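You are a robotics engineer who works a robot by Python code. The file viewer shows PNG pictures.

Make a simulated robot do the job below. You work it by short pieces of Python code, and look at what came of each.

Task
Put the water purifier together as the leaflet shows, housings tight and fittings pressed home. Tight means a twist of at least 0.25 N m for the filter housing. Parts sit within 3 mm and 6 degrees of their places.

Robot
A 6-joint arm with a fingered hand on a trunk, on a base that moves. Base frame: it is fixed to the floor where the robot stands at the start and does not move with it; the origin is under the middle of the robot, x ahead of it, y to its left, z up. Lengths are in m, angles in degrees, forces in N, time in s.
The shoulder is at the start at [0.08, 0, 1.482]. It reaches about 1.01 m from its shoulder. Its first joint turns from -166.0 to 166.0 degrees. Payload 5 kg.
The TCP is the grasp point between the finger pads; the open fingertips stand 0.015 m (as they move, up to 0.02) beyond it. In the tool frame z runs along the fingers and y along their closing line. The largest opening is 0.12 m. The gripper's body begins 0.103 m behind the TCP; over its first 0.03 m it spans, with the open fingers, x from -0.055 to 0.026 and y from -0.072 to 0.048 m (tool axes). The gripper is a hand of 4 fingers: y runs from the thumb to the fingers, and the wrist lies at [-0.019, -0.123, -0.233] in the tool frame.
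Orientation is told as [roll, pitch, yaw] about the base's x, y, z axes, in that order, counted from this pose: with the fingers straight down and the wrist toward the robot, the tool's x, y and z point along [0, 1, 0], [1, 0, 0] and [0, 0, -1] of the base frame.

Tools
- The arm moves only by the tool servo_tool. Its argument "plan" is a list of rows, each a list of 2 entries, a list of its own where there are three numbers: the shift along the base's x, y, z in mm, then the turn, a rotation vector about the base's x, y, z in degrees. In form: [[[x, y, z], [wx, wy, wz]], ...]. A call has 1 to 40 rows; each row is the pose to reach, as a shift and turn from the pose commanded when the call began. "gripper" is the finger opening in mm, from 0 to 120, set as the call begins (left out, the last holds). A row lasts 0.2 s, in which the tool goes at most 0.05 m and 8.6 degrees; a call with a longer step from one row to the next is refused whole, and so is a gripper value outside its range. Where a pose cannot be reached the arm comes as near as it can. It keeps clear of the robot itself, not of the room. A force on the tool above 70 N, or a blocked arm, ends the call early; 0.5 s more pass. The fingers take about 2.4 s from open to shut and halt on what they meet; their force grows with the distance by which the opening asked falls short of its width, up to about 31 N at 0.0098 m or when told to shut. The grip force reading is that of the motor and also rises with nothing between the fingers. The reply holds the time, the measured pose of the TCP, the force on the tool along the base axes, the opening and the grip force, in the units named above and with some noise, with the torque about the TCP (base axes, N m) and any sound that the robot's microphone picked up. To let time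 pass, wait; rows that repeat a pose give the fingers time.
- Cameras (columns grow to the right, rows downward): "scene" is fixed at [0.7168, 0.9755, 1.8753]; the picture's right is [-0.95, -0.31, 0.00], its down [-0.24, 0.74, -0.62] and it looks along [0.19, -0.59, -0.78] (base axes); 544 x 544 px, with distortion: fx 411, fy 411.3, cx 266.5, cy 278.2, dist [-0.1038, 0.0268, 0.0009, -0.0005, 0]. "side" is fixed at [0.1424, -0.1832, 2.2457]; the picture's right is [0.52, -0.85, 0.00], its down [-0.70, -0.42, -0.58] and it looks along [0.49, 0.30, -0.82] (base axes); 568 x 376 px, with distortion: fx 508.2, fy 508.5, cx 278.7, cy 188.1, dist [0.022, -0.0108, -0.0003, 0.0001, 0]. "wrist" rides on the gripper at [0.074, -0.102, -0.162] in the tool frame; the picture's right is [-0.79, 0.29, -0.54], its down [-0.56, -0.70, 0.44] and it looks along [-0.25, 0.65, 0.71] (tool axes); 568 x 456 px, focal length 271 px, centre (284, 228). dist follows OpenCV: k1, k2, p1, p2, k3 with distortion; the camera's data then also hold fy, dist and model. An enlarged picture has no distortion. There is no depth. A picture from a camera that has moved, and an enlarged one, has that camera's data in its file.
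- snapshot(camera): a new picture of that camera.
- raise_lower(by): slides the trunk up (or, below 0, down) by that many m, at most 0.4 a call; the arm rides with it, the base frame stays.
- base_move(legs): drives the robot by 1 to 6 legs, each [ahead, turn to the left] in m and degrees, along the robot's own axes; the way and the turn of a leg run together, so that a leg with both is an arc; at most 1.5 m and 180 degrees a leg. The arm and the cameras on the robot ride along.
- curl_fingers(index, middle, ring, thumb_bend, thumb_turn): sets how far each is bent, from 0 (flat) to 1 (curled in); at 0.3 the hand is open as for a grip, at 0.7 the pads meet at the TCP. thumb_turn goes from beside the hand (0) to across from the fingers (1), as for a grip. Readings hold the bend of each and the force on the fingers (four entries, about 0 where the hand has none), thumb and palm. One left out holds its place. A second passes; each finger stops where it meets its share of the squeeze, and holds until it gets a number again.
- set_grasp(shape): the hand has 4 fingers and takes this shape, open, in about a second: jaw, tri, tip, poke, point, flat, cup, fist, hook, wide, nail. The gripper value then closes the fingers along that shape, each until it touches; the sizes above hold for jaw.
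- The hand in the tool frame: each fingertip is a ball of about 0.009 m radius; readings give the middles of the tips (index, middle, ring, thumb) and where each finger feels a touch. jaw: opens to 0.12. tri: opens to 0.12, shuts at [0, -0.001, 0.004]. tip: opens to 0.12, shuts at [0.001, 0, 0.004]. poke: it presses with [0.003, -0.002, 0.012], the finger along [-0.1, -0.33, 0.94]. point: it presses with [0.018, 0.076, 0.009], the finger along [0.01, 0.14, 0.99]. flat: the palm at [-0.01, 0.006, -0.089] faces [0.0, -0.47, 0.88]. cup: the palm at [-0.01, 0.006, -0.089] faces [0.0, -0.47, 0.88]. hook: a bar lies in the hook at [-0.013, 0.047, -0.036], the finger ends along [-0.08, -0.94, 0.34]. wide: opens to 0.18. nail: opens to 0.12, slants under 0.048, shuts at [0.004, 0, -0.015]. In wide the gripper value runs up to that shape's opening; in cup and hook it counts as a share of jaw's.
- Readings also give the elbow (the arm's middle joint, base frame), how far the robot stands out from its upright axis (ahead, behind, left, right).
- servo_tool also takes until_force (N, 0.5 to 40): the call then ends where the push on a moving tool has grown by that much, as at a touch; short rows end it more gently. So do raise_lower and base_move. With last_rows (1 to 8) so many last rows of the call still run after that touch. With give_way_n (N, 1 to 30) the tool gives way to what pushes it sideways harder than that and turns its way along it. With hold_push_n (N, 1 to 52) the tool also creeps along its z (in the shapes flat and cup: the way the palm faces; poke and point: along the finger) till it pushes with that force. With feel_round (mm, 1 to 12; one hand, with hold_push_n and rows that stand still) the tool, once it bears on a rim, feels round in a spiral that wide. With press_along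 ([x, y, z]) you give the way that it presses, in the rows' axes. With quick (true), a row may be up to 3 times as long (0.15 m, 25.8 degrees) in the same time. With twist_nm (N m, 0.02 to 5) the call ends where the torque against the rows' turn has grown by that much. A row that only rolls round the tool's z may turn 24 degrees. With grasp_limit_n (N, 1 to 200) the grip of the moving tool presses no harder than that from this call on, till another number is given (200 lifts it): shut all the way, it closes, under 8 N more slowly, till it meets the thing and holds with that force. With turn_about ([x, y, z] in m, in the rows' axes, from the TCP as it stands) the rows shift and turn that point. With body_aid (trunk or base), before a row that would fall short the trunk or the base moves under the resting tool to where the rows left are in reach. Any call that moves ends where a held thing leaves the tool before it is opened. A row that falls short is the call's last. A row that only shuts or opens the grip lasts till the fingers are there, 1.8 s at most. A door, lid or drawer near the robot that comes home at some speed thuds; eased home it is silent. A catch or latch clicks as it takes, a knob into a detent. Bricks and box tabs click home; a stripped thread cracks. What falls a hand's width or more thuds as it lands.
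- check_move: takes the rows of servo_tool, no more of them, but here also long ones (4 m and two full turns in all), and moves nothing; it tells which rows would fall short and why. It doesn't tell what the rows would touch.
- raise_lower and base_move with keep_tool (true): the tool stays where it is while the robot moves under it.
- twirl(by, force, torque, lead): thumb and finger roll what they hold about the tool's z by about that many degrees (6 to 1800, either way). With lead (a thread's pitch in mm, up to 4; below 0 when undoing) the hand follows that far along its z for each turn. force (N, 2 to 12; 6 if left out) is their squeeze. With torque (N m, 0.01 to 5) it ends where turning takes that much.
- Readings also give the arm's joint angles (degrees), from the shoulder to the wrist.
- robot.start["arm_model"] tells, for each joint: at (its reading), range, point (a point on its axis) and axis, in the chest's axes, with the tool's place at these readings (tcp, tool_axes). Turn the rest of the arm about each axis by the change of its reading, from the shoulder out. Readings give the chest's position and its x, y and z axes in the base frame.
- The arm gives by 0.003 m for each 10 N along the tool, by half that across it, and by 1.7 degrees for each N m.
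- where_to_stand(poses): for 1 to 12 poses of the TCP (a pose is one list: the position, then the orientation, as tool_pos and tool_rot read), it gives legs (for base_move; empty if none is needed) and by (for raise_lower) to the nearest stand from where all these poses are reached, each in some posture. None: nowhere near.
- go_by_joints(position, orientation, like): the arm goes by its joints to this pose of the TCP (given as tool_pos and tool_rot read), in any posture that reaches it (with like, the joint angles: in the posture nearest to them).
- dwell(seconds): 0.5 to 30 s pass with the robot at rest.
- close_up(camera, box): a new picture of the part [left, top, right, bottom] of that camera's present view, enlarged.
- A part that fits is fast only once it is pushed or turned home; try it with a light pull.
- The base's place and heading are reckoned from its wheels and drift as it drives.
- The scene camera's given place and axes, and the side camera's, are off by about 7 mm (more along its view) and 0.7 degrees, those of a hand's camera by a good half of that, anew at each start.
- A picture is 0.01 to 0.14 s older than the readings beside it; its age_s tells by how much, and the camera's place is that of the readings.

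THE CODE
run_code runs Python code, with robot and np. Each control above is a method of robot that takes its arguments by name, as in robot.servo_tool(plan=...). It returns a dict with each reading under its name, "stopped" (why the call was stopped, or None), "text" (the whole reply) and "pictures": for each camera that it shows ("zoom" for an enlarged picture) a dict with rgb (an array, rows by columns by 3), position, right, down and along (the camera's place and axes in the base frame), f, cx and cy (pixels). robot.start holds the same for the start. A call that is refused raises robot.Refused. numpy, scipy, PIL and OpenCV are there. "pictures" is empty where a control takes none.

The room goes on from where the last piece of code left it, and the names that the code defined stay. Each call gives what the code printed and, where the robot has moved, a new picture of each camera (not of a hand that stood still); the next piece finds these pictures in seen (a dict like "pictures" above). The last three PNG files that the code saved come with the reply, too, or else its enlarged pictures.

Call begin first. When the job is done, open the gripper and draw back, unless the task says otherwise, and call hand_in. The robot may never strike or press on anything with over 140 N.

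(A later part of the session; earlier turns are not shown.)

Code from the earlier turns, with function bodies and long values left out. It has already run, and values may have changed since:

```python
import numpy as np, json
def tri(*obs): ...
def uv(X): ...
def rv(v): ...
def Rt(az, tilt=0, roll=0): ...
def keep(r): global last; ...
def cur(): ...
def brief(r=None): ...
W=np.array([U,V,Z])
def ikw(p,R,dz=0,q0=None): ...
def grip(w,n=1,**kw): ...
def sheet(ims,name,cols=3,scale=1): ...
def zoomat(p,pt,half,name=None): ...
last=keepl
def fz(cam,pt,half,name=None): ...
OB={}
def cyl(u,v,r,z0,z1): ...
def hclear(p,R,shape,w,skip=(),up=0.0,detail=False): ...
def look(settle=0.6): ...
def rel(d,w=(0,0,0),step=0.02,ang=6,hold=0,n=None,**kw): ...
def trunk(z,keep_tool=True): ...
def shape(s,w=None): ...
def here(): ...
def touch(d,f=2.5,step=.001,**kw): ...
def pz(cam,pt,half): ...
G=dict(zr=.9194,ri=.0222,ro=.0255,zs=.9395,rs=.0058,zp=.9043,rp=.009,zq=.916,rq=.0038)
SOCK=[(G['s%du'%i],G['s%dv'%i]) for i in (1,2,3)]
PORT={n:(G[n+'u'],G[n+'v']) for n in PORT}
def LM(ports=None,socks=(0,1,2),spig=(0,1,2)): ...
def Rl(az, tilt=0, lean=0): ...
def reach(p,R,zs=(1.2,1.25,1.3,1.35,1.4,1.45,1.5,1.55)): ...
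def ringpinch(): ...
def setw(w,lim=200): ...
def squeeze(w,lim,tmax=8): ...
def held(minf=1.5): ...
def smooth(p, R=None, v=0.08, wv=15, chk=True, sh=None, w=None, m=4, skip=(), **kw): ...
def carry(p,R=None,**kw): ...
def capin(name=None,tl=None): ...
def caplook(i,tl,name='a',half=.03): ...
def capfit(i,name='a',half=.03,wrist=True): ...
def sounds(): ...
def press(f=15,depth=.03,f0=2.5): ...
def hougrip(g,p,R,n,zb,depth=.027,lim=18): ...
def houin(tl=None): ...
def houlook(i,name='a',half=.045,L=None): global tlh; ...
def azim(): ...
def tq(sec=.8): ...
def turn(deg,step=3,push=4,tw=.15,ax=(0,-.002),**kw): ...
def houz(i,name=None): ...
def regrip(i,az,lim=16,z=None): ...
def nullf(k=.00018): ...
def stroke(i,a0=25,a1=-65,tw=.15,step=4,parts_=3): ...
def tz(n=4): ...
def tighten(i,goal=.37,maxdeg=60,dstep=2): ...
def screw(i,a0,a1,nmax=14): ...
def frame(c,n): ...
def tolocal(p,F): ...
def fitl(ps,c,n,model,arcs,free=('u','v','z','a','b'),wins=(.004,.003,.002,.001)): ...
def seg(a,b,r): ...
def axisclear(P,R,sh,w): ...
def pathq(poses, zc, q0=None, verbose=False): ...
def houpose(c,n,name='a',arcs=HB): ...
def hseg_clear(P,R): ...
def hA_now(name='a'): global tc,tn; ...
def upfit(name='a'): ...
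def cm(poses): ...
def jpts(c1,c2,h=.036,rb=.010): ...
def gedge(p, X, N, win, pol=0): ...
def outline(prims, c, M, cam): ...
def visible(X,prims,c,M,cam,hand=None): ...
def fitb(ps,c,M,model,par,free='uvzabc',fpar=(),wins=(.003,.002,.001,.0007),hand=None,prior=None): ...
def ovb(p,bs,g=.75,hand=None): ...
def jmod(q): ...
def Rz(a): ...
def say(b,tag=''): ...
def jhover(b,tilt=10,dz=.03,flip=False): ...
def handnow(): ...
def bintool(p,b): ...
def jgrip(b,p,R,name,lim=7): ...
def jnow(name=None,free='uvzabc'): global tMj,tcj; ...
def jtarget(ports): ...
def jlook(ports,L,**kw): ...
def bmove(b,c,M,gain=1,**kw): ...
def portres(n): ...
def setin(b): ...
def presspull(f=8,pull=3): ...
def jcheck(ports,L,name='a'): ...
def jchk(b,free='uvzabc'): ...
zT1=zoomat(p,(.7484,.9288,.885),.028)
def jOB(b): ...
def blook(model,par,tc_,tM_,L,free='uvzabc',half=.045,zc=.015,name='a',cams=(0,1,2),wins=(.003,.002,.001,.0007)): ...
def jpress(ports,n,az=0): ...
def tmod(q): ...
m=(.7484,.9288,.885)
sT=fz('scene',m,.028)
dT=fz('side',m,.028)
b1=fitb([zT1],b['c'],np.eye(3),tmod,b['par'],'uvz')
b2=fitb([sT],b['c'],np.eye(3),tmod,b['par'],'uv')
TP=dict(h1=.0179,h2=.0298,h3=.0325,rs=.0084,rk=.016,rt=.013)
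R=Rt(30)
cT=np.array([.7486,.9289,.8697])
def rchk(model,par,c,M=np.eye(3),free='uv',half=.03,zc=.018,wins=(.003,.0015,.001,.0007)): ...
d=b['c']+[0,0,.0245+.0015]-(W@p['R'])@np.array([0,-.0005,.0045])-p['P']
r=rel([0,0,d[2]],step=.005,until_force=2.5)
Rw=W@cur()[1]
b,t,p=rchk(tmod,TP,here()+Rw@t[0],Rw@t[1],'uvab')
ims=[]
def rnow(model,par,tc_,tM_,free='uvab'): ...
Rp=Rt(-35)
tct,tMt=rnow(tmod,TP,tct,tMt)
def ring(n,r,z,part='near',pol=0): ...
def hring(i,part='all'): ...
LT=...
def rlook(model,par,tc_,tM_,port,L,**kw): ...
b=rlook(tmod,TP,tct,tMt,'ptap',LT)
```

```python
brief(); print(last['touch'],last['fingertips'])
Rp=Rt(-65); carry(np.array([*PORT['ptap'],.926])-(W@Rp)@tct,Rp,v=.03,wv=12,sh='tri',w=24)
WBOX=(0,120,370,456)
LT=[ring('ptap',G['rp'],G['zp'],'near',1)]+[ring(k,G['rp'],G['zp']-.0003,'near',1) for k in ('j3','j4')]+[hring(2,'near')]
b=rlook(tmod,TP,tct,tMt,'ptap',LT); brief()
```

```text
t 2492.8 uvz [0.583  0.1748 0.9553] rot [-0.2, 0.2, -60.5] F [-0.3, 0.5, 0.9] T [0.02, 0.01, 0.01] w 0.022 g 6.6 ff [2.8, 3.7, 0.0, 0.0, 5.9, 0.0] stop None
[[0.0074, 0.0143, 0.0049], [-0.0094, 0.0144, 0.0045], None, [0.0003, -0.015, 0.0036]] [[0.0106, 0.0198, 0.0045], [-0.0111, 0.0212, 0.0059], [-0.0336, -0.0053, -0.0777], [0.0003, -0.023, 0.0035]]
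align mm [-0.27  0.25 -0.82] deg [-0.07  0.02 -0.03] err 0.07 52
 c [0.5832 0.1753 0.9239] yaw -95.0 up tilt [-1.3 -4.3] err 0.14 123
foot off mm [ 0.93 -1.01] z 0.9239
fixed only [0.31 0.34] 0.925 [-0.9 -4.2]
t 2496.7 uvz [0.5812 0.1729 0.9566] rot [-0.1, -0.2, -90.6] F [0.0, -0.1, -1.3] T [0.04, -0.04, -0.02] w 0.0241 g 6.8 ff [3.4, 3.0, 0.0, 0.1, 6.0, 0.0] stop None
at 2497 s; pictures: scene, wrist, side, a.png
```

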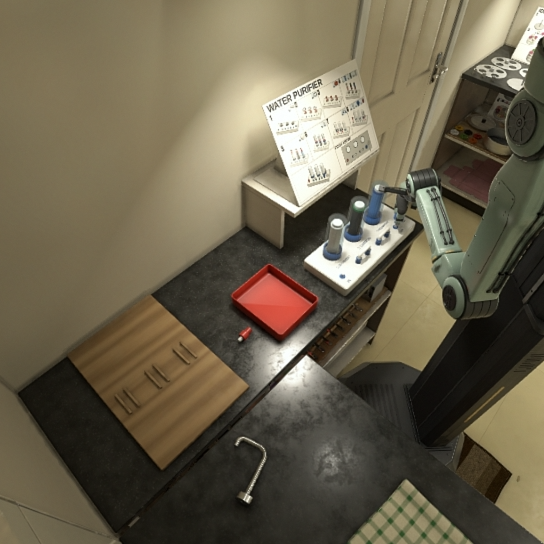

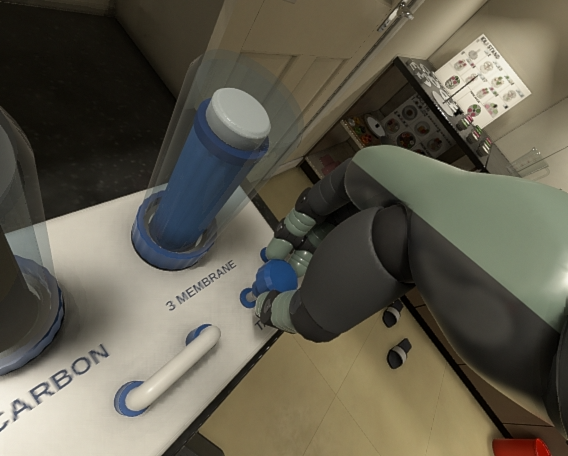

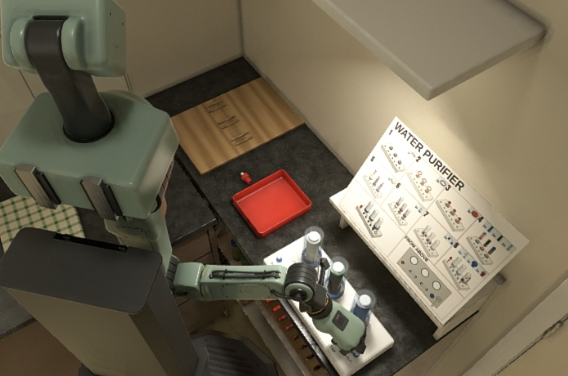

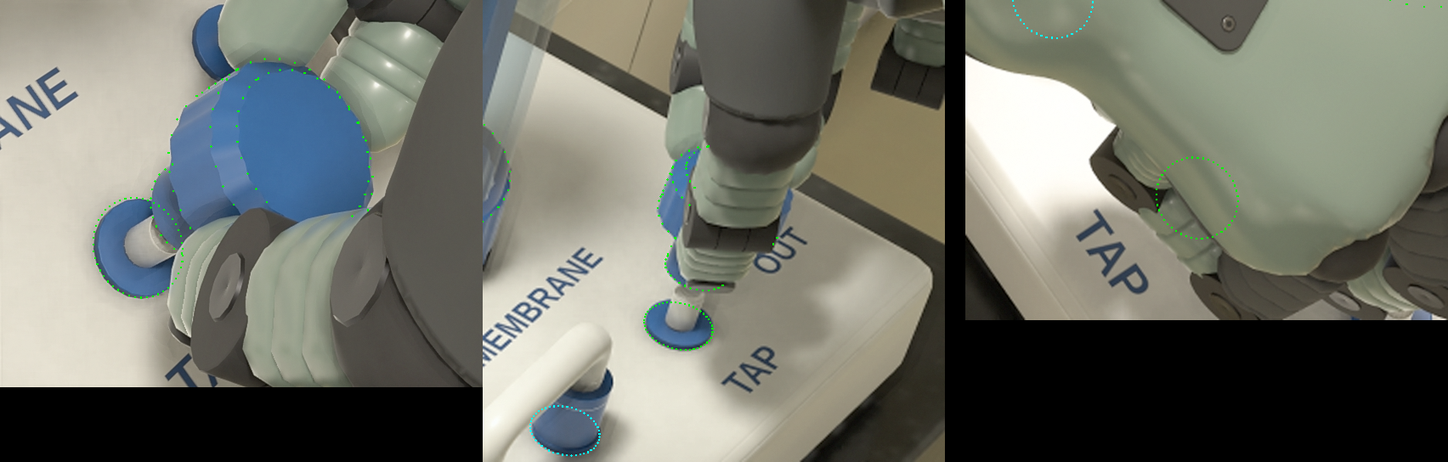

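```python
tct,tMt=setin(b); n_t=tMt[:,2]; print(tct,n_t)
def Rlevel(az,n_t):
    R=Rt(az); n=R@n_t; w=np.cross(n,[0,0,1.]); w=w/np.linalg.norm(w)*np.degrees(np.arcsin(np.linalg.norm(w))); return rv(w)@R
for az in (-20,-10,0):
    Rp=Rlevel(az,n_t); P=np.array([*PORT['ptap'],.904])-(W@Rp)@tct; print(az,hclear(P,Rp,'tri',24,up=.03,detail=True,skip=('ptap',)),hclear(P,Rp,'tri',34,up=.03,detail=True,skip=('ptap',))[:1])
Rp=Rlevel(-10,n_t); carry(np.array([*PORT['ptap'],.924])-(W@Rp)@tct,Rp,v=.03,wv=12,sh='tri',w=24)
WBOX=(40,170,380,440)
LT=LM(ports=['pout'],socks=[],spig=[])+[ring('ptap',G['rp'],G['zp'],'near',1)]+[ring(k,G['rp'],G['zp']-.0003,'near',1) for k in ('j2','j3','j4')]+[hring(1,'near'),hring(2,'near')]
b=rlook(tmod,TP,tct,tMt,'ptap',LT); brief()
```

```text
[ 0.0025 -0.0015  0.0328] [-0.0536  0.0607 -0.9967]
-20 [('blue', 8.4), ('pur', 17.6), ('pout', 18.1)] [('blue', 7.0)]
-10 [('blue', 6.0), ('pur', 17.6), ('pout', 19.9)] [('blue', 3.0)]
0 [('blue', 4.9), ('pur', 17.6), ('pout', 22.6)] [('blue', 1.3)]
align mm [-1.59 -0.67  0.54] deg [ 0.06 -0.05  0.22] err 0.11 70
 c [0.585  0.1734 0.9218] yaw -40.3 up tilt [-1.4  0.6] err 0.17 146
foot off mm [ 2.69 -2.91] z 0.9218
fixed only [-0.34  5.53] 0.9298 [-1.3  0.7]
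t 2502.5 uvz [0.5831 0.1748 0.9572] rot [-3.1, -3.3, -35.8] F [0.7, -0.2, -0.2] T [0.02, 0.01, 0.0] w 0.0228 g 6.2 ff [2.2, 3.5, 0.0, 0.0, 6.0, 0.0] stop None
at 2503 s; pictures: scene, wrist, side, a.png
```

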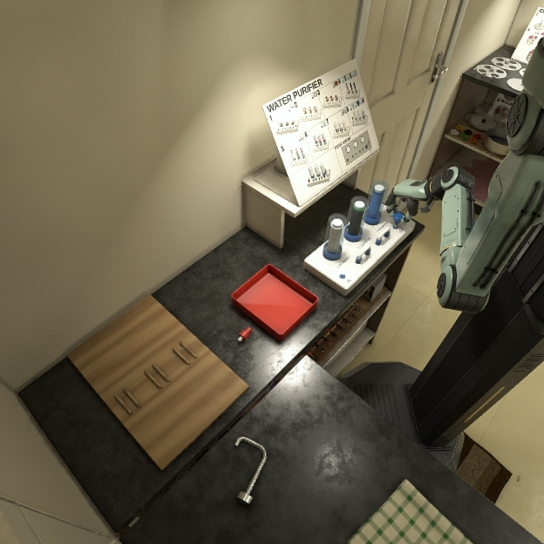

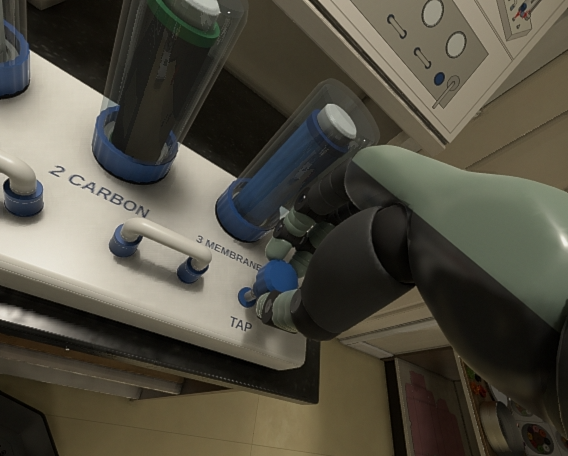

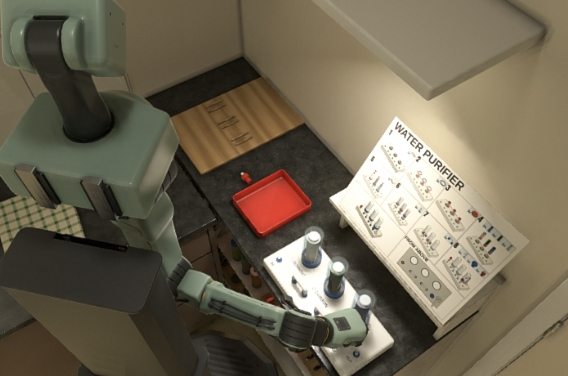

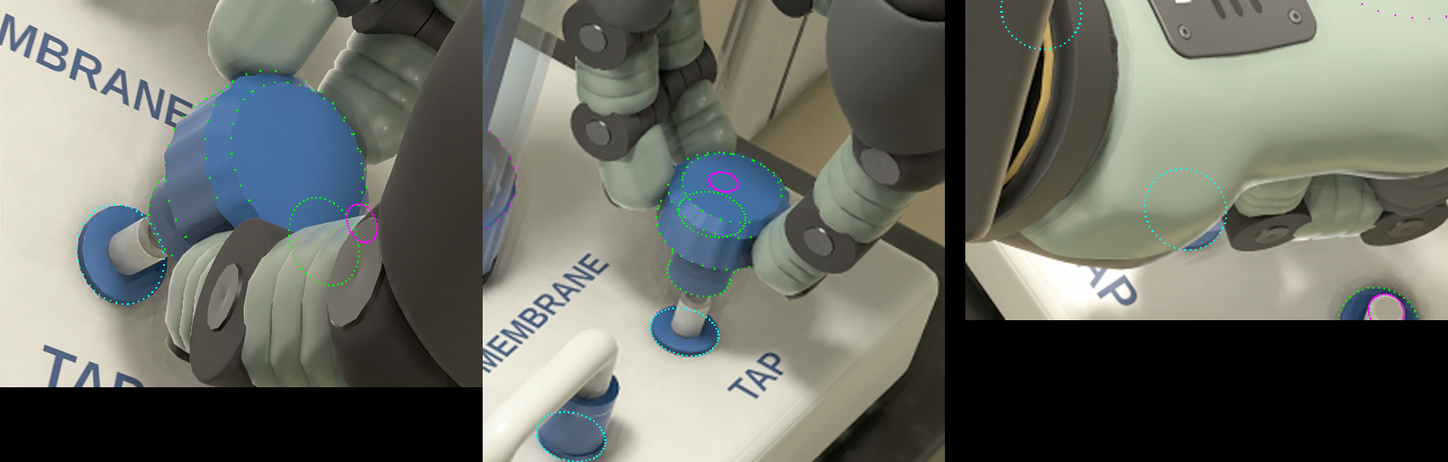

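```python
tct,tMt=setin(b)
rel([-.0021,.0014,-.001],n=2); z0=here()[2]
touch([0,0,-.012],f=2.5,step=.0005); s=sounds(); st=last['stopped']; keep(robot.dwell(seconds=.5)); brief(); print(s,st,last['mean force'],'down',z0-here()[2])
b=rlook(tmod,TP,tct,tMt,'ptap',LT)
```

```text
t 2508.7 uvz [0.5792 0.1772 0.9436] rot [-3.0, -3.3, -35.8] F [0.7, 1.4, 0.1] T [0.01, 0.01, 0.01] w 0.0221 g 6.1 ff [3.1, 3.8, 0.0, 0.0, 6.0, 0.1] stop None
[] None [0.54, 0.54, 0.16] down 0.013800000000000034
align mm [-0.35 -1.28 -0.31] deg [-0.03 -0.07  0.1 ] err 0.14 67
 c [0.5824 0.1757 0.9093] yaw -40.4 up tilt [-0.5  1.3] err 0.16 161
foot off mm [ 0.05 -0.63] z 0.9093
fixed only [-2.41  6.32] 0.916 [-0.5  1.4]
at 2509 s; pictures: scene, wrist, side, a.png
```

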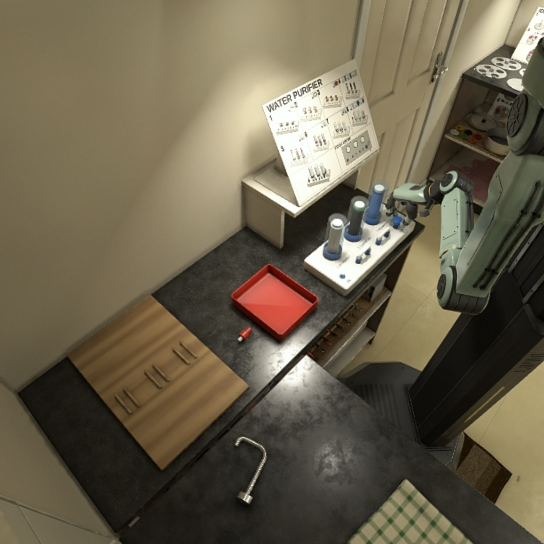

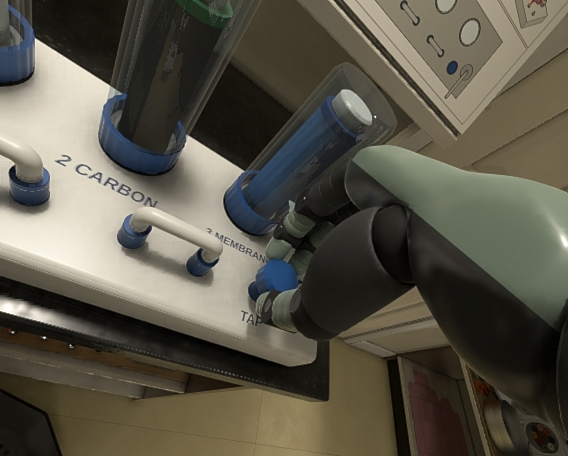

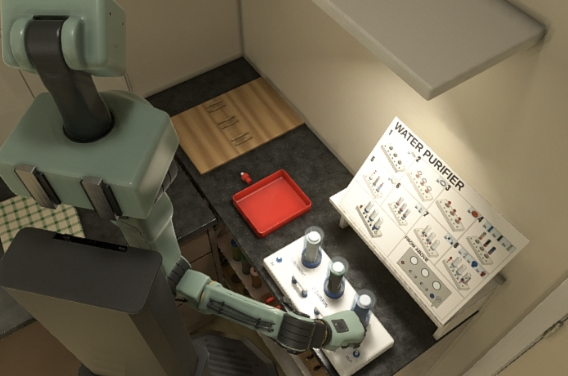

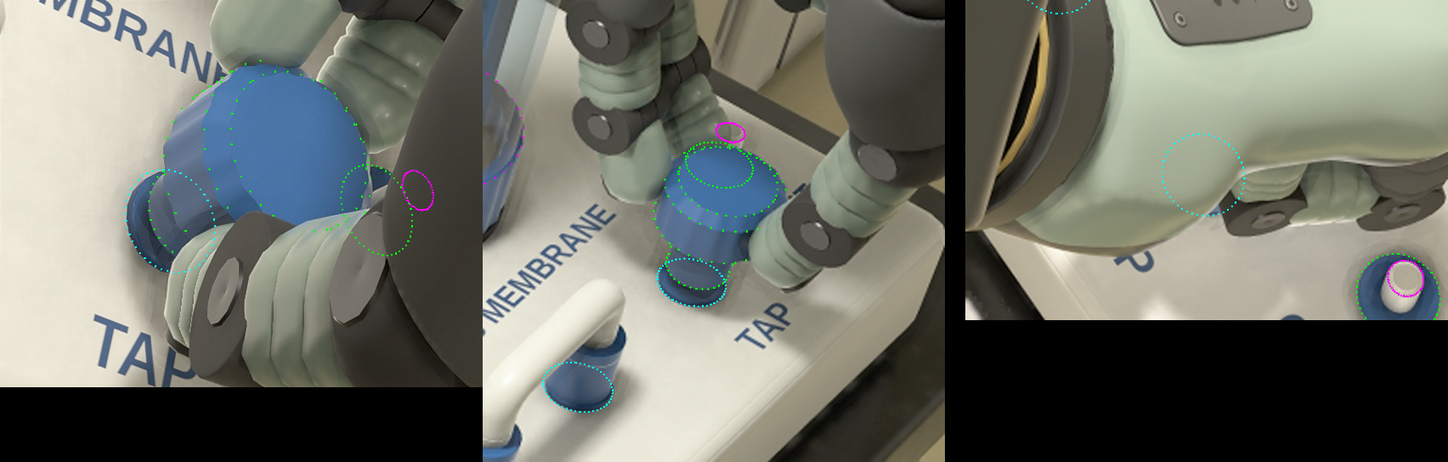

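```python
z0=here()[2]
touch([0,0,-.009],f=6,step=.0005); s=sounds(); st=last['stopped']; keep(robot.dwell(seconds=.5)); brief(); print(s,st,last['mean force'],'down',z0-here()[2])
F=last['mean force'][2]; z0=here()[2]; touch([0,0,.004],f=3+max(0,F),step=.0004); st=last['stopped']; s=sounds(); keep(robot.dwell(seconds=.5)); print('pull',bool(st),s,last['mean force'],round(here()[2]-z0,4))
b=rlook(tmod,TP,tct,tMt,'ptap',LT)
```

```text
t 2513.8 uvz [0.5817 0.1776 0.9385] rot [-3.1, -3.3, -35.8] F [0.1, 0.0, 1.7] T [-0.01, 0.02, -0.02] w 0.0231 g 6.5 ff [3.4, 3.2, 0.0, 0.1, 6.6, 0.0] stop None
['heard: snap'] stopped in row 17: the force on the tool changed by as much as was asked; the commanded pose now lies on the row's line, as far along as the tool got [0.1, 0.18, 1.89] down 0.005099999999999993
pull True [] [0.01, 0.52, -2.23] 0.0012
align mm [0.11 0.59 0.4 ] deg [-0.03 -0.06  0.08] err 0.14 65
 c [0.5824 0.1762 0.9053] yaw -40.4 up tilt [ 0.4 -0.5] err 0.19 161
foot off mm [ 0.13 -0.14] z 0.9053
fixed only [-2.7   7.11] 0.9124 [ 0.8 -0.2]
at 2517 s; pictures: scene, wrist, side, a.png
```

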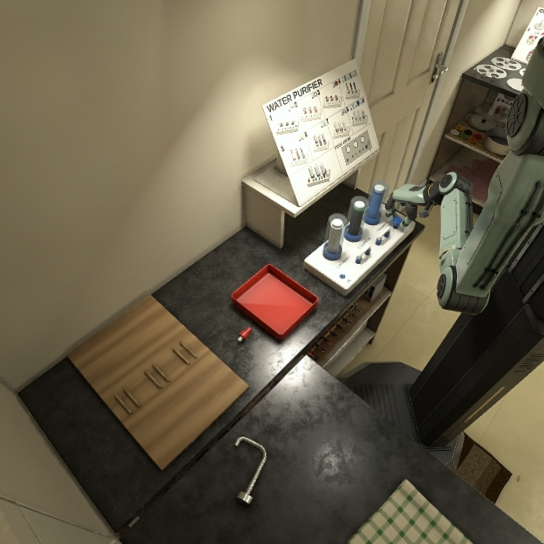

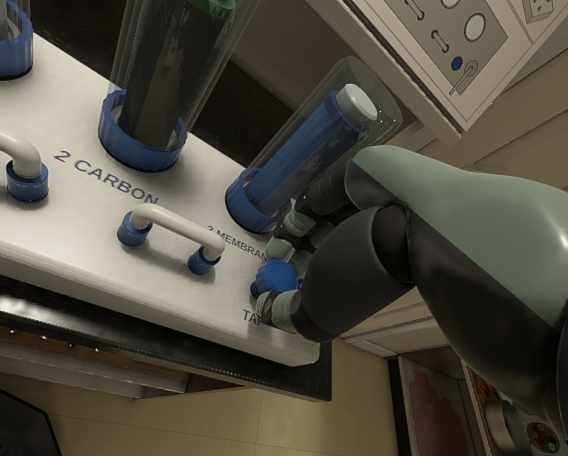

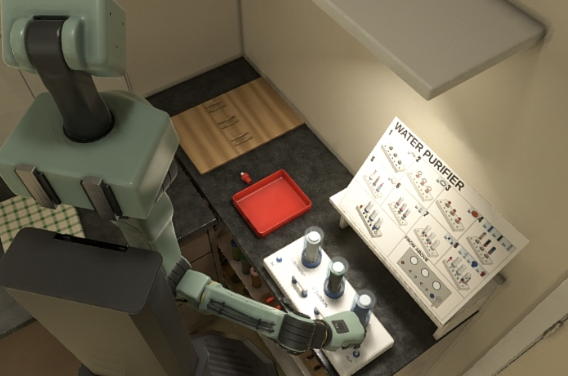

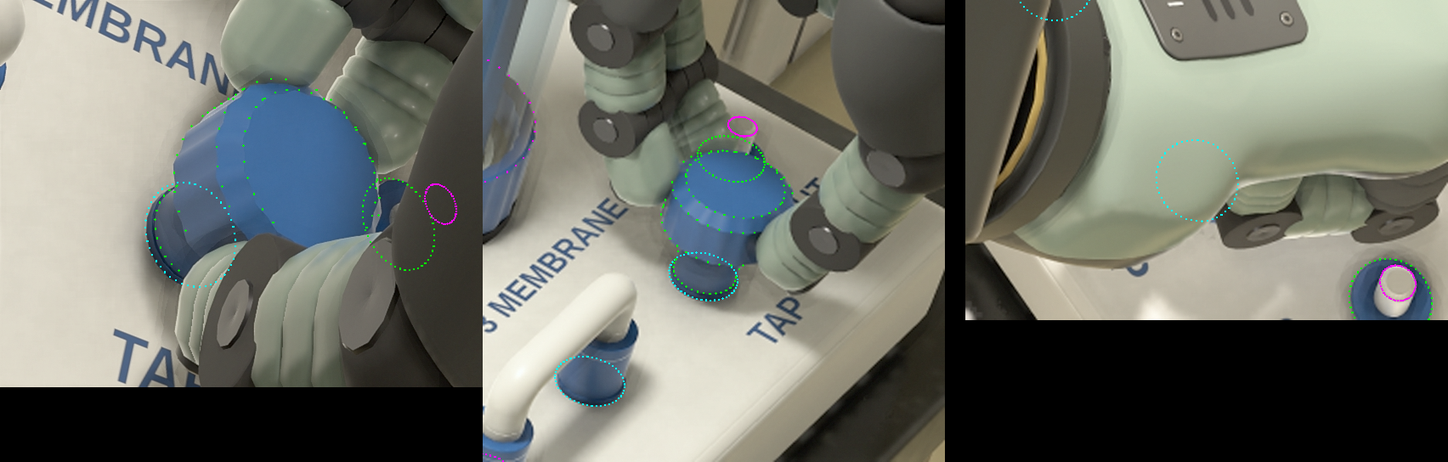

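```python
grip(31,3,grasp_limit_n=200); r=rel([-.001,0,.03],step=.006,until_force=3); assert not r['stopped']
OB['TAP']=[cyl(*PORT['ptap'],.0085,.903,.922),cyl(*PORT['ptap'],.0165,.921,.938)]
Rp=Rt(-35,5); smooth((*PORT['ptap'],.975),Rp,sh='tri',w=31,m=3)
grip(0,3,grasp_limit_n=15); keep(robot.dwell(seconds=1)); press(15,.03); rel([0,0,.03],step=.008)
smooth((.565,.30,1.03),Rt(0,10),sh='tri',w=0)
m=(*PORT['ptap'],.92); ps=[pz('scene',m,.03),pz('side',m,.03)]
b=fitb(ps,(*PORT['ptap'],.904),np.eye(3),tmod,TP,'uvzab',wins=(.002,.001,.0007),hand=handnow()); say(b); print((b['c']-[*PORT['ptap'],.9039])*1000)
sheet([ovb(q,[b]) for q in ps],'a',2,.8)
```

```text
touch z 0.9573 F 0.68 -> z 0.956 F [-0.17, -0.11, 2.68] []
 c [0.5821 0.1766 0.9032] yaw -0.0 up tilt [1.5 0.8] err 0.14 110
[-0.2452  0.2402 -0.6657]
at 2540 s; pictures: scene, wrist, side, a.png
```

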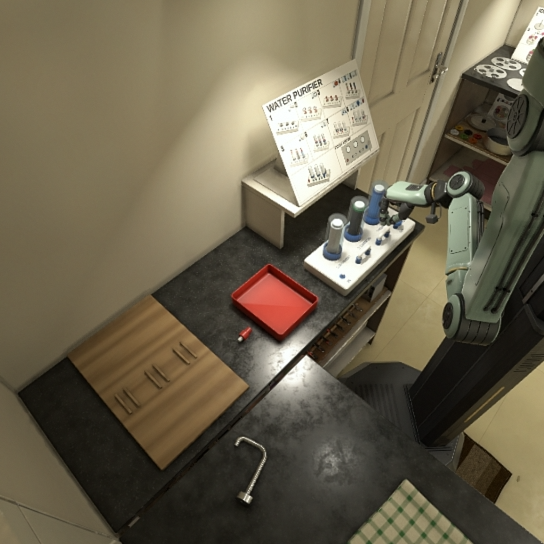

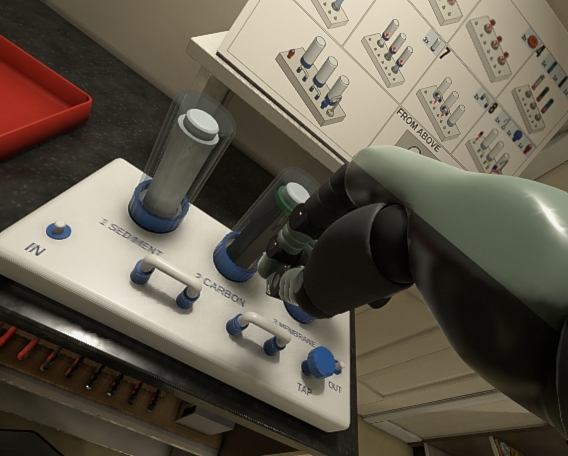

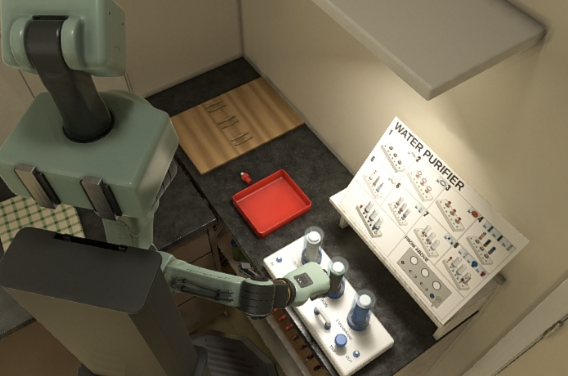

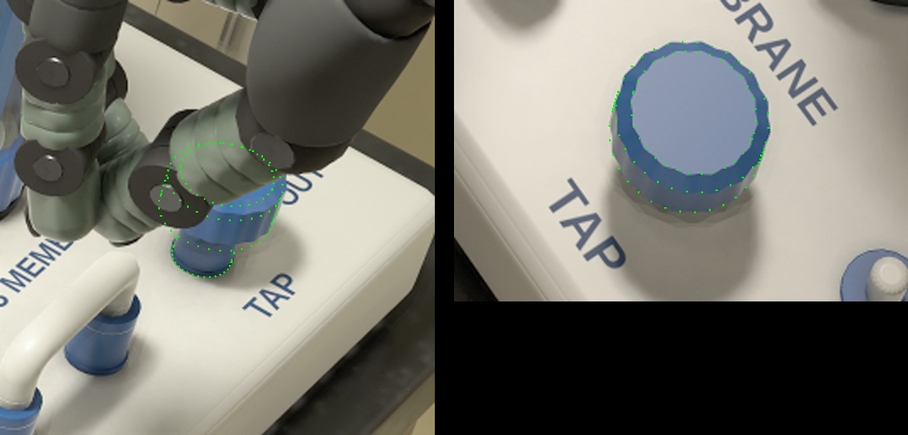

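```python
smooth((.585,.32,1.10),Rt(0,10),sh='tri',w=0); smooth((.66,.34,1.11),Rt(0),sh='tri',w=0); smooth((.69,.62,1.11),Rt(10),v=.15,sh='tri',w=0)
shape('tip'); setw(36)
res=[]
for lean in (-70,-55,-40,-25,25,40,55,70):
    for az in range(-150,181,15):
        R=Rl(az,0,lean); P=np.array([*PORT['pin'],.9039+.026])-(W@R)@np.array([0,0,.0045])
        c=hclear(P,R,'tip',32,skip=('pin',),up=.03)
        if c[0]<6: continue
        out=[]
        for zc in (1.3,1.4,1.5,1.555):
            best=None
            for q0 in ([45,0,0,120,0,-80,0],[45,20,0,100,60,-80,-60],[45,20,0,100,-60,-80,60]):
                q,e=ikw(P,R,zc-last['chest position'][2],np.array(q0,float))
                if e<1 and abs(q[5])<112 and q[3]<145: best=q; break
            if best is not None: out.append((zc,best.round(0).tolist()))
        if out: print(lean,az,c,[o[0] for o in out],out[-1][1])
```

```text
-70 -105 (8.2, 'pur') [1.5] [-14.0, -21.0, 0.0, 98.0, 111.0, 107.0, 7.0]
-55 -105 (16.2, 'pur') [1.5, 1.555] [-8.0, -20.0, 0.0, 98.0, 122.0, 102.0, -2.0]
-55 -90 (16.2, 'pur') [1.4, 1.5, 1.555] [-8.0, -28.0, 0.0, 103.0, 118.0, 88.0, -6.0]
-55 -75 (14.7, 'pur') [1.4, 1.5, 1.555] [-0.0, -36.0, 0.0, 106.0, -68.0, -66.0, 168.0]
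-55 -60 (14.1, 'pur') [1.4, 1.5, 1.555] [36.0, -40.0, 0.0, 107.0, -74.0, -20.0, 150.0]
-55 -45 (8.6, 'J12') [1.4, 1.5, 1.555] [83.0, -37.0, 0.0, 106.0, 72.0, -37.0, -22.0]
-40 -105 (16.1, 'pur') [1.5, 1.555] [1.0, -19.0, 0.0, 106.0, -50.0, -103.0, 159.0]
-40 -90 (16.1, 'pur') [1.4, 1.5, 1.555] [1.0, -27.0, 0.0, 111.0, -52.0, -89.0, 151.0]
-40 -75 (16.1, 'pur') [1.4, 1.5, 1.555] [8.0, -34.0, 0.0, 114.0, -53.0, -70.0, 141.0]
-40 -60 (16.1, 'pur') [1.4, 1.5, 1.555] [28.0, -39.0, 0.0, 116.0, -46.0, -41.0, 116.0]
-40 -45 (11.2, 'J12') [1.4, 1.5, 1.555] [60.0, -39.0, 0.0, 116.0, 19.0, -27.0, 31.0]
-40 -15 (6.7, 'J12') [1.4, 1.5, 1.555] [87.0, -27.0, 0.0, 111.0, 52.0, -68.0, -26.0]
-25 -105 (16.1, 'pur') [1.555] [10.0, -16.0, 0.0, 110.0, -42.0, -107.0, 141.0]
-25 -90 (16.1, 'pur') [1.5, 1.555] [10.0, -22.0, 0.0, 114.0, -44.0, -96.0, 131.0]
-25 -75 (16.1, 'pur') [1.4, 1.5, 1.555] [14.0, -28.0, 0.0, 118.0, -43.0, -81.0, 118.0]
-25 -60 (16.1, 'pur') [1.5, 1.555] [24.0, -33.0, 0.0, 120.0, -38.0, -62.0, 100.0]
-25 -45 (16.1, 'pur') [1.5, 1.555] [41.0, -35.0, 0.0, 121.0, -19.0, -45.0, 66.0]
-25 -30 (11.9, 'white') [1.5, 1.555] [60.0, -34.0, 0.0, 121.0, 14.0, -44.0, 18.0]
-25 -15 (9.1, 'white') [1.4, 1.5, 1.555] [72.0, -30.0, 0.0, 119.0, 32.0, -58.0, -13.0]
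25 -45 (8.6, 'white') [1.5, 1.555] [16.0, -10.0, 0.0, 107.0, -44.0, -105.0, 57.0]
25 -30 (16.1, 'pur') [1.5, 1.555] [15.0, -15.0, 0.0, 112.0, -44.0, -95.0, 47.0]
25 -15 (16.1, 'pur') [1.4, 1.5, 1.555] [15.0, -21.0, 0.0, 116.0, -42.0, -83.0, 37.0]
25 0 (16.1, 'pur') [1.4, 1.5, 1.555] [19.0, -26.0, 0.0, 119.0, -37.0, -70.0, 24.0]
25 15 (16.1, 'pur') [1.5, 1.555] [27.0, -30.0, 0.0, 122.0, -27.0, -56.0, 3.0]
25 30 (16.1, 'pur') [1.5, 1.555] [39.0, -32.0, 0.0, 123.0, -5.0, -47.0, -31.0]
25 45 (16.1, 'pur') [1.5, 1.555] [53.0, -32.0, 0.0, 122.0, 21.0, -51.0, -69.0]
25 60 (16.1, 'pur') [1.5, 1.555] [65.0, -29.0, 0.0, 121.0, 36.0, -65.0, -95.0]
25 75 (16.1, 'pur') [1.4, 1.5, 1.555] [71.0, -24.0, 0.0, 118.0, 42.0, -80.0, -111.0]
25 90 (16.1, 'pur') [1.5, 1.555] [73.0, -19.0, 0.0, 115.0, 44.0, -94.0, -123.0]
25 105 (16.1, 'pur') [1.5, 1.555] [73.0, -13.0, 0.0, 110.0, 44.0, -105.0, -133.0]
40 -30 (16.1, 'pur') [1.5, 1.555] [10.0, -8.0, 0.0, 101.0, -52.0, -104.0, 43.0]
40 -15 (16.1, 'pur') [1.4, 1.5, 1.555] [7.0, -14.0, 0.0, 106.0, -52.0, -94.0, 36.0]
40 0 (16.1, 'pur') [1.4, 1.5, 1.555] [6.0, -21.0, 0.0, 111.0, -52.0, -82.0, 29.0]
40 15 (16.1, 'pur') [1.4, 1.5, 1.555] [9.0, -28.0, 0.0, 116.0, -49.0, -66.0, 19.0]
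40 30 (16.1, 'pur') [1.4, 1.5, 1.555] [18.0, -34.0, 0.0, 118.0, -41.0, -47.0, 1.0]
40 45 (16.1, 'pur') [1.5, 1.555] [37.0, -37.0, 0.0, 120.0, -5.0, -30.0, -48.0]
40 60 (16.1, 'pur') [1.5, 1.555] [60.0, -36.0, 0.0, 119.0, 40.0, -44.0, -108.0]
40 75 (16.1, 'pur') [1.4, 1.5, 1.555] [75.0, -31.0, 0.0, 117.0, 51.0, -67.0, -131.0]
40 90 (16.1, 'pur') [1.4, 1.5, 1.555] [81.0, -25.0, 0.0, 114.0, 52.0, -85.0, -142.0]
40 105 (16.1, 'pur') [1.5, 1.555] [82.0, -18.0, 0.0, 109.0, 52.0, -99.0, -150.0]
40 120 (16.1, 'pur') [1.555] [80.0, -12.0, 0.0, 104.0, 50.0, -111.0, -158.0]
55 -30 (16.2, 'pur') [1.555] [7.0, -1.0, 0.0, 87.0, -59.0, -110.0, 39.0]
55 -15 (16.2, 'pur') [1.5, 1.555] [2.0, -8.0, 0.0, 94.0, -61.0, -102.0, 34.0]
55 0 (16.2, 'pur') [1.3, 1.4, 1.5, 1.555] [-2.0, -16.0, 0.0, 100.0, -62.0, -91.0, 30.0]
55 15 (16.2, 'pur') [1.4, 1.5, 1.555] [-3.0, -24.0, 0.0, 106.0, -64.0, -78.0, 26.0]
55 30 (16.2, 'pur') [1.4, 1.5, 1.555] [0.0, -31.0, 0.0, 110.0, -65.0, -60.0, 21.0]
55 45 (16.2, 'pur') [1.4, 1.5, 1.555] [15.0, -38.0, 0.0, 112.0, -63.0, -32.0, 8.0]
55 60 (16.2, 'pur') [1.4, 1.5, 1.555] [51.0, -40.0, 0.0, 113.0, 56.0, -20.0, -131.0]
55 75 (16.2, 'pur') [1.4, 1.5, 1.555] [80.0, -36.0, 0.0, 112.0, 66.0, -60.0, -158.0]
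55 90 (16.2, 'pur') [1.4, 1.5, 1.555] [90.0, -29.0, 0.0, 109.0, 63.0, -83.0, -165.0]
55 105 (16.2, 'pur') [1.4, 1.5, 1.555] [91.0, -21.0, 0.0, 104.0, 61.0, -99.0, -170.0]
55 120 (14.7, 'J12') [1.555] [88.0, -13.0, 0.0, 98.0, -122.0, 110.0, 6.0]
70 -15 (16.3, 'pur') [1.5, 1.555] [-1.0, -2.0, 0.0, 79.0, -68.0, -107.0, 32.0]
70 0 (16.3, 'pur') [1.3, 1.4, 1.5, 1.555] [-6.0, -10.0, 0.0, 87.0, -71.0, -98.0, 29.0]
70 15 (16.3, 'pur') [1.3, 1.4, 1.5, 1.555] [-10.0, -19.0, 0.0, 93.0, -74.0, -87.0, 28.0]
70 30 (16.3, 'pur') [1.3, 1.4, 1.5, 1.555] [-12.0, -27.0, 0.0, 98.0, -78.0, -74.0, 28.0]
70 45 (16.3, 'pur') [1.4, 1.5, 1.555] [-5.0, -35.0, 0.0, 102.0, -87.0, -53.0, 30.0]
70 60 (16.3, 'pur') [1.4, 1.5, 1.555] [37.0, -40.0, 0.0, 103.0, -2.0, 11.0, -76.0]
70 75 (16.3, 'pur') [1.4, 1.5, 1.555] [88.0, -36.0, 0.0, 102.0, -96.0, 63.0, -7.0]
70 90 (16.3, 'pur') [1.3, 1.4, 1.5] [99.0, -32.0, 0.0, 111.0, -106.0, 90.0, 1.0]
70 105 (16.3, 'pur') [1.4, 1.5, 1.555] [99.0, -21.0, 0.0, 95.0, -110.0, 102.0, -8.0]
at 2549 s; pictures: scene, wrist, side
```

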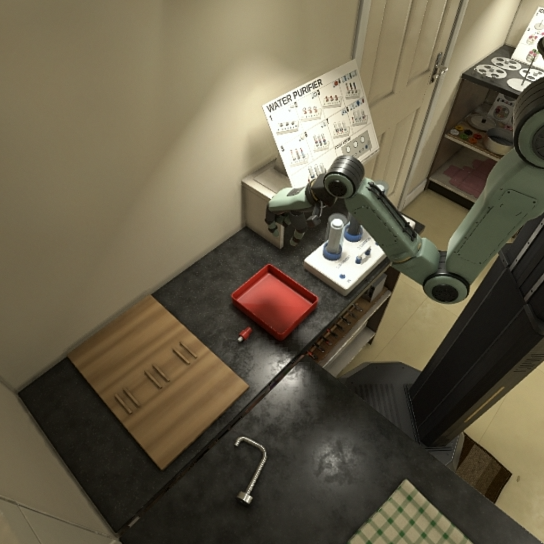

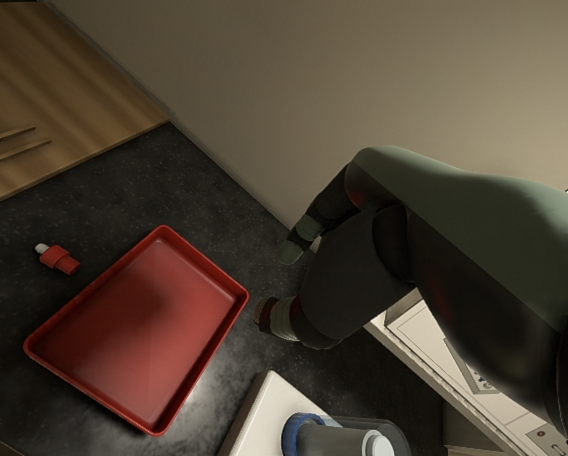

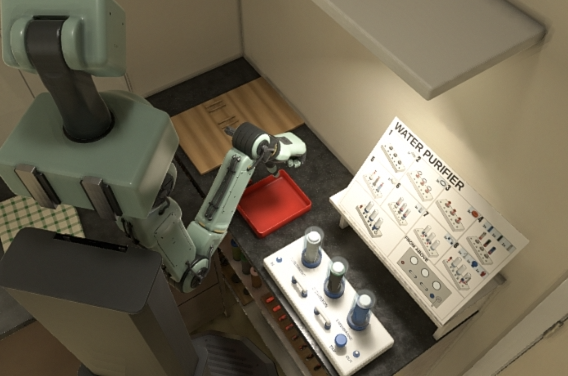

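```python
smooth((.70,.72,.97),Rt(10),v=.1,sh='tip',w=36)
p=look(); m=(.657,.81,.868); zI=zoomat(p,m,.035); sI=fz('scene',m,.035); dI=fz('side',m,.035)
def imod(q): return [((0,0,0),(0,0,q['h1']),q['rs'],(1,0,6)),((0,0,q['h1']),(0,0,q['h2']),q['rk'],(1,1,6)),((0,0,q['h2']),(0,0,q['h3']),q['rn'],(0,1,4))]
IP=dict(h1=.016,h2=.034,h3=.048,rs=.0084,rk=.012,rn=.0055)
def Mfrom(n):
    n=np.array(n,float); n/=np.linalg.norm(n); ex=np.cross([0,0,1.],n); ex/=np.linalg.norm(ex); return np.c_[ex,np.cross(n,ex),n]
b0=dict(c=np.array([.660,.786,.868]),M=Mfrom([-.12,1,.05]),model=imod,par=IP)
sheet([ovb(q,[b0]) for q in (zI,sI,dI)],'a',3,.9)
```

```text
at 2553 s; pictures: scene, wrist, side, a.png
```

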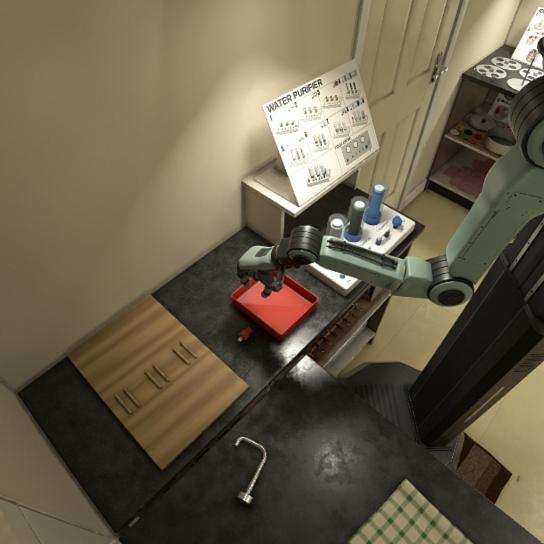

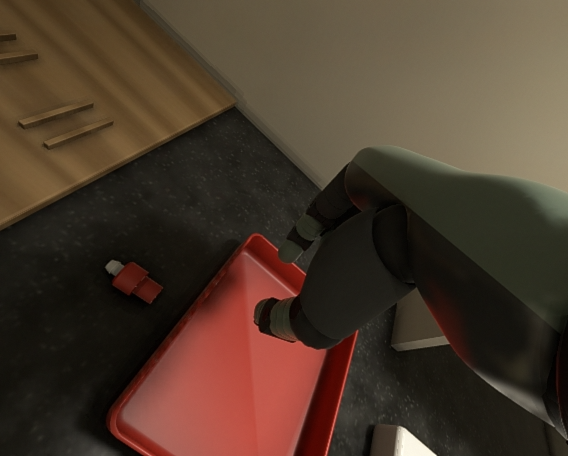

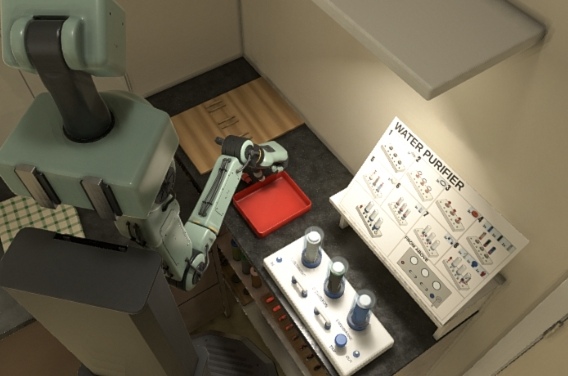

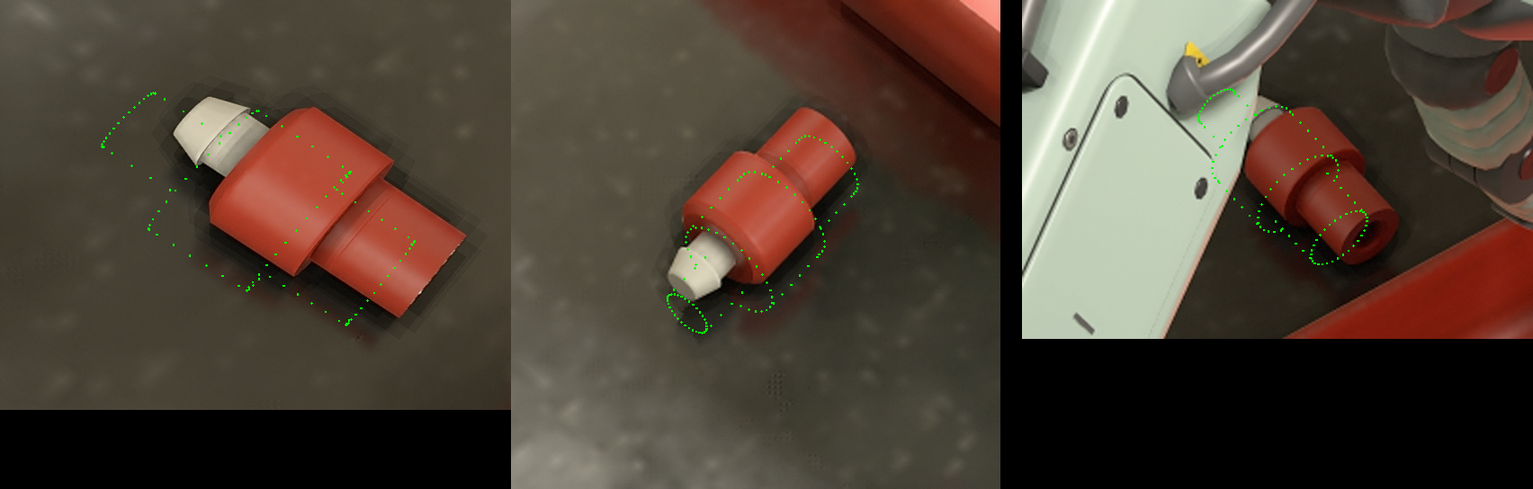

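```python
f_,e1=tri((zI,480,307),(dI,385,263)); t_,e2=tri((zI,213,127),(sI,191,319)); f_,t_=uv(f_),uv(t_); print(f_,t_,e1,e2,np.linalg.norm(t_-f_))
def imod(q): return [((0,0,0),(0,0,q['h1']),q['rs'],(1,0,6)),((0,0,q['h1']),(0,0,q['h2']),q['rk'],(1,1,6)),((0,0,q['h2']),(0,0,q['h3']),q['rn'],(0,0,3)),((0,0,q['h3']),(0,0,q['h3']+.0006),q['rb'],(0,1,1)),((0,0,q['h4']-.0006),(0,0,q['h4']),q['re'],(0,1,1))]
IP=dict(h1=.0175,h2=.0335,h3=.041,h4=.048,rs=.0084,rk=.012,rn=.005,rb=.0062,re=.0042)
b=fitb([zI,sI,dI],f_,Mfrom(t_-f_),imod,IP,'uvzabc',wins=(.003,.002)); say(b)
b=fitb([zI],b['c'],b['M'],imod,IP,'uvabc',fpar=tuple(IP),wins=(.002,.001,.0007)); print(b['par']); IP=b['par']
bI=fitb([zI,sI,dI],b['c'],b['M'],imod,IP,'uvzabc',wins=(.002,.001)); print(bI['c'],bI['M'][:,2],bI['err'],b['c'],b['M'][:,2])
sheet([ovb(zI,[b]),ovb(sI,[bI]),ovb(dI,[bI])],'a',3,.9)
```

```text
[0.665  0.7804 0.8715] [0.6616 0.8286 0.8673] [0.0, 0.0] [0.4, 0.4] 0.048489876076032945
 c [0.6655 0.7814 0.8697] yaw -175.9 up tilt [-4.9 57.1] err 0.46 437
{'h1': np.float64(0.01800291172240271), 'h2': np.float64(0.03562072558403254), 'h3': np.float64(0.04133407547225085), 'h4': np.float64(0.04788470654906293), 'rs': np.float64(0.008508079663307676), 'rk': np.float64(0.011968556280920223), 'rn': np.float64(0.0050330509733170995), 'rb': np.float64(0.005937050741274775), 're': np.float64(0.004061072053122046)}
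[0.665  0.7802 0.8716] [-0.0891  0.996  -0.0096] 0.11919687517231121 [0.6657 0.7803 0.8697] [-0.0972  0.9953  0.0036]
at 2553 s; pictures: a.png
```

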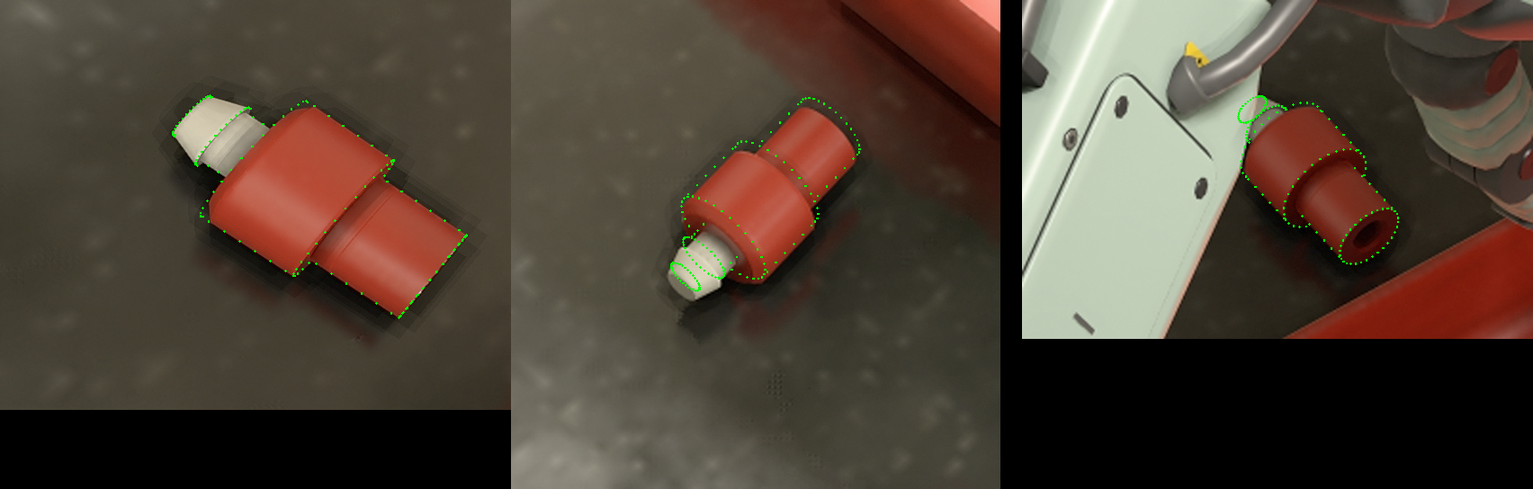

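```python
IP.update(h2=.034,h3=.0413)
def imod(q): return [((0,0,0),(0,0,q['h1']),q['rs'],(1,0,6)),((0,0,q['h1']),(0,0,q['h2']),q['rk'],(1,1,6)),((0,0,q['h2']),(0,0,.036),.0098,(0,1,1)),((0,0,.036),(0,0,q['h3']),q['rn'],(0,0,3)),((0,0,q['h3']),(0,0,q['h3']+.0006),q['rb'],(0,1,1)),((0,0,q['h4']-.0006),(0,0,q['h4']),q['re'],(0,1,1))]
cI=np.array([.6654,.7803,.8697]); nI=np.array([-.095,.9955,0]); azI=np.degrees(np.arctan2(nI[1],nI[0]))
OB['inl']=[seg(cI+nI*.008,cI+nI*.04,.012)]
for th in (45,52,56):
    R1=Rl(azI-90,0,th); P=cI+nI*.026+[0,0,.002]-(W@R1)@np.array([0,0,.0045])
    print(th,reach(P,R1),hclear(P,R1,'tip',36,skip=('inl','top'),up=.05,detail=True),cm([(P+[0,0,.08],R1),(P,R1)]))
    for az in (-25,-15,-5):
        Rf=Rl(az,0,th-90); Pf=np.array([*PORT['pin'],.9039+.027])-(W@Rf)@np.array([0,0,.0045])
        print('   ',az,hclear(Pf,Rf,'tip',30,skip=('pin',),up=.04,detail=True),cm([((.69,.62,1.11),Rt(10)),((.66,.42,1.11),Rl(0,0,-15)),((.60,.40,1.10),Rf),(Pf+[0,0,.12],Rf),(Pf+[0,0,.05],Rf),(Pf,Rf)])[:150])
```

```text
45 [1.3, 1.35, 1.4, 1.45, 1.5, 1.55] [('tray', 37.8), ('board', 42.5), ('top2', 59.1)] every row is in reach
    -25 [('J12', -2.1), ('white', 13.7), ('j1', 14.0)] every row is in reach
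    -15 [('J12', 3.5), ('white', 7.8), ('j1', 17.0)] every row is in reach
    -5 [('white', 3.4), ('J12', 7.0), ('pur', 17.2)] every row is in reach
52 [1.3, 1.35, 1.4, 1.45, 1.5] [('board', 24.9), ('tray', 37.8), ('top2', 39.1)] would fall short: row 2 (row 2: the arm is stretched; short by 0.017 m and 0.0 degrees; the last pose is in reach with the trunk moved by -0.15 m; with body_aid the robot looks for a place from which the rows are in reach)
    -25 [('J12', 3.9), ('white', 12.4), ('pur', 17.2)] every row is in reach
    -15 [('white', 8.0), ('J12', 8.0), ('pur', 17.2)] every row is in reach
    -5 [('white', 4.4), ('J12', 10.2), ('pur', 17.2)] every row is in reach
56 [1.35, 1.4, 1.45, 1.5] [('board', 12.5), ('top2', 27.8), ('tray', 37.8)] would fall short: row 2 (row 2: the arm is stretched; short by 0.041 m and 0.0 degrees; the last pose is in reach with the trunk moved by -0.15 m; with body_aid the robot looks for a place from which the rows are in reach)
    -25 [('J12', 6.4), ('white', 11.8), ('pur', 17.2)] every row is in reach
    -15 [('white', 8.3), ('J12', 10.6), ('pur', 17.2)] every row is in reach
    -5 [('white', 5.1), ('J12', 12.9), ('pur', 17.2)] every row is in reach
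at 2553 s; pictures: scene, wrist, side
```

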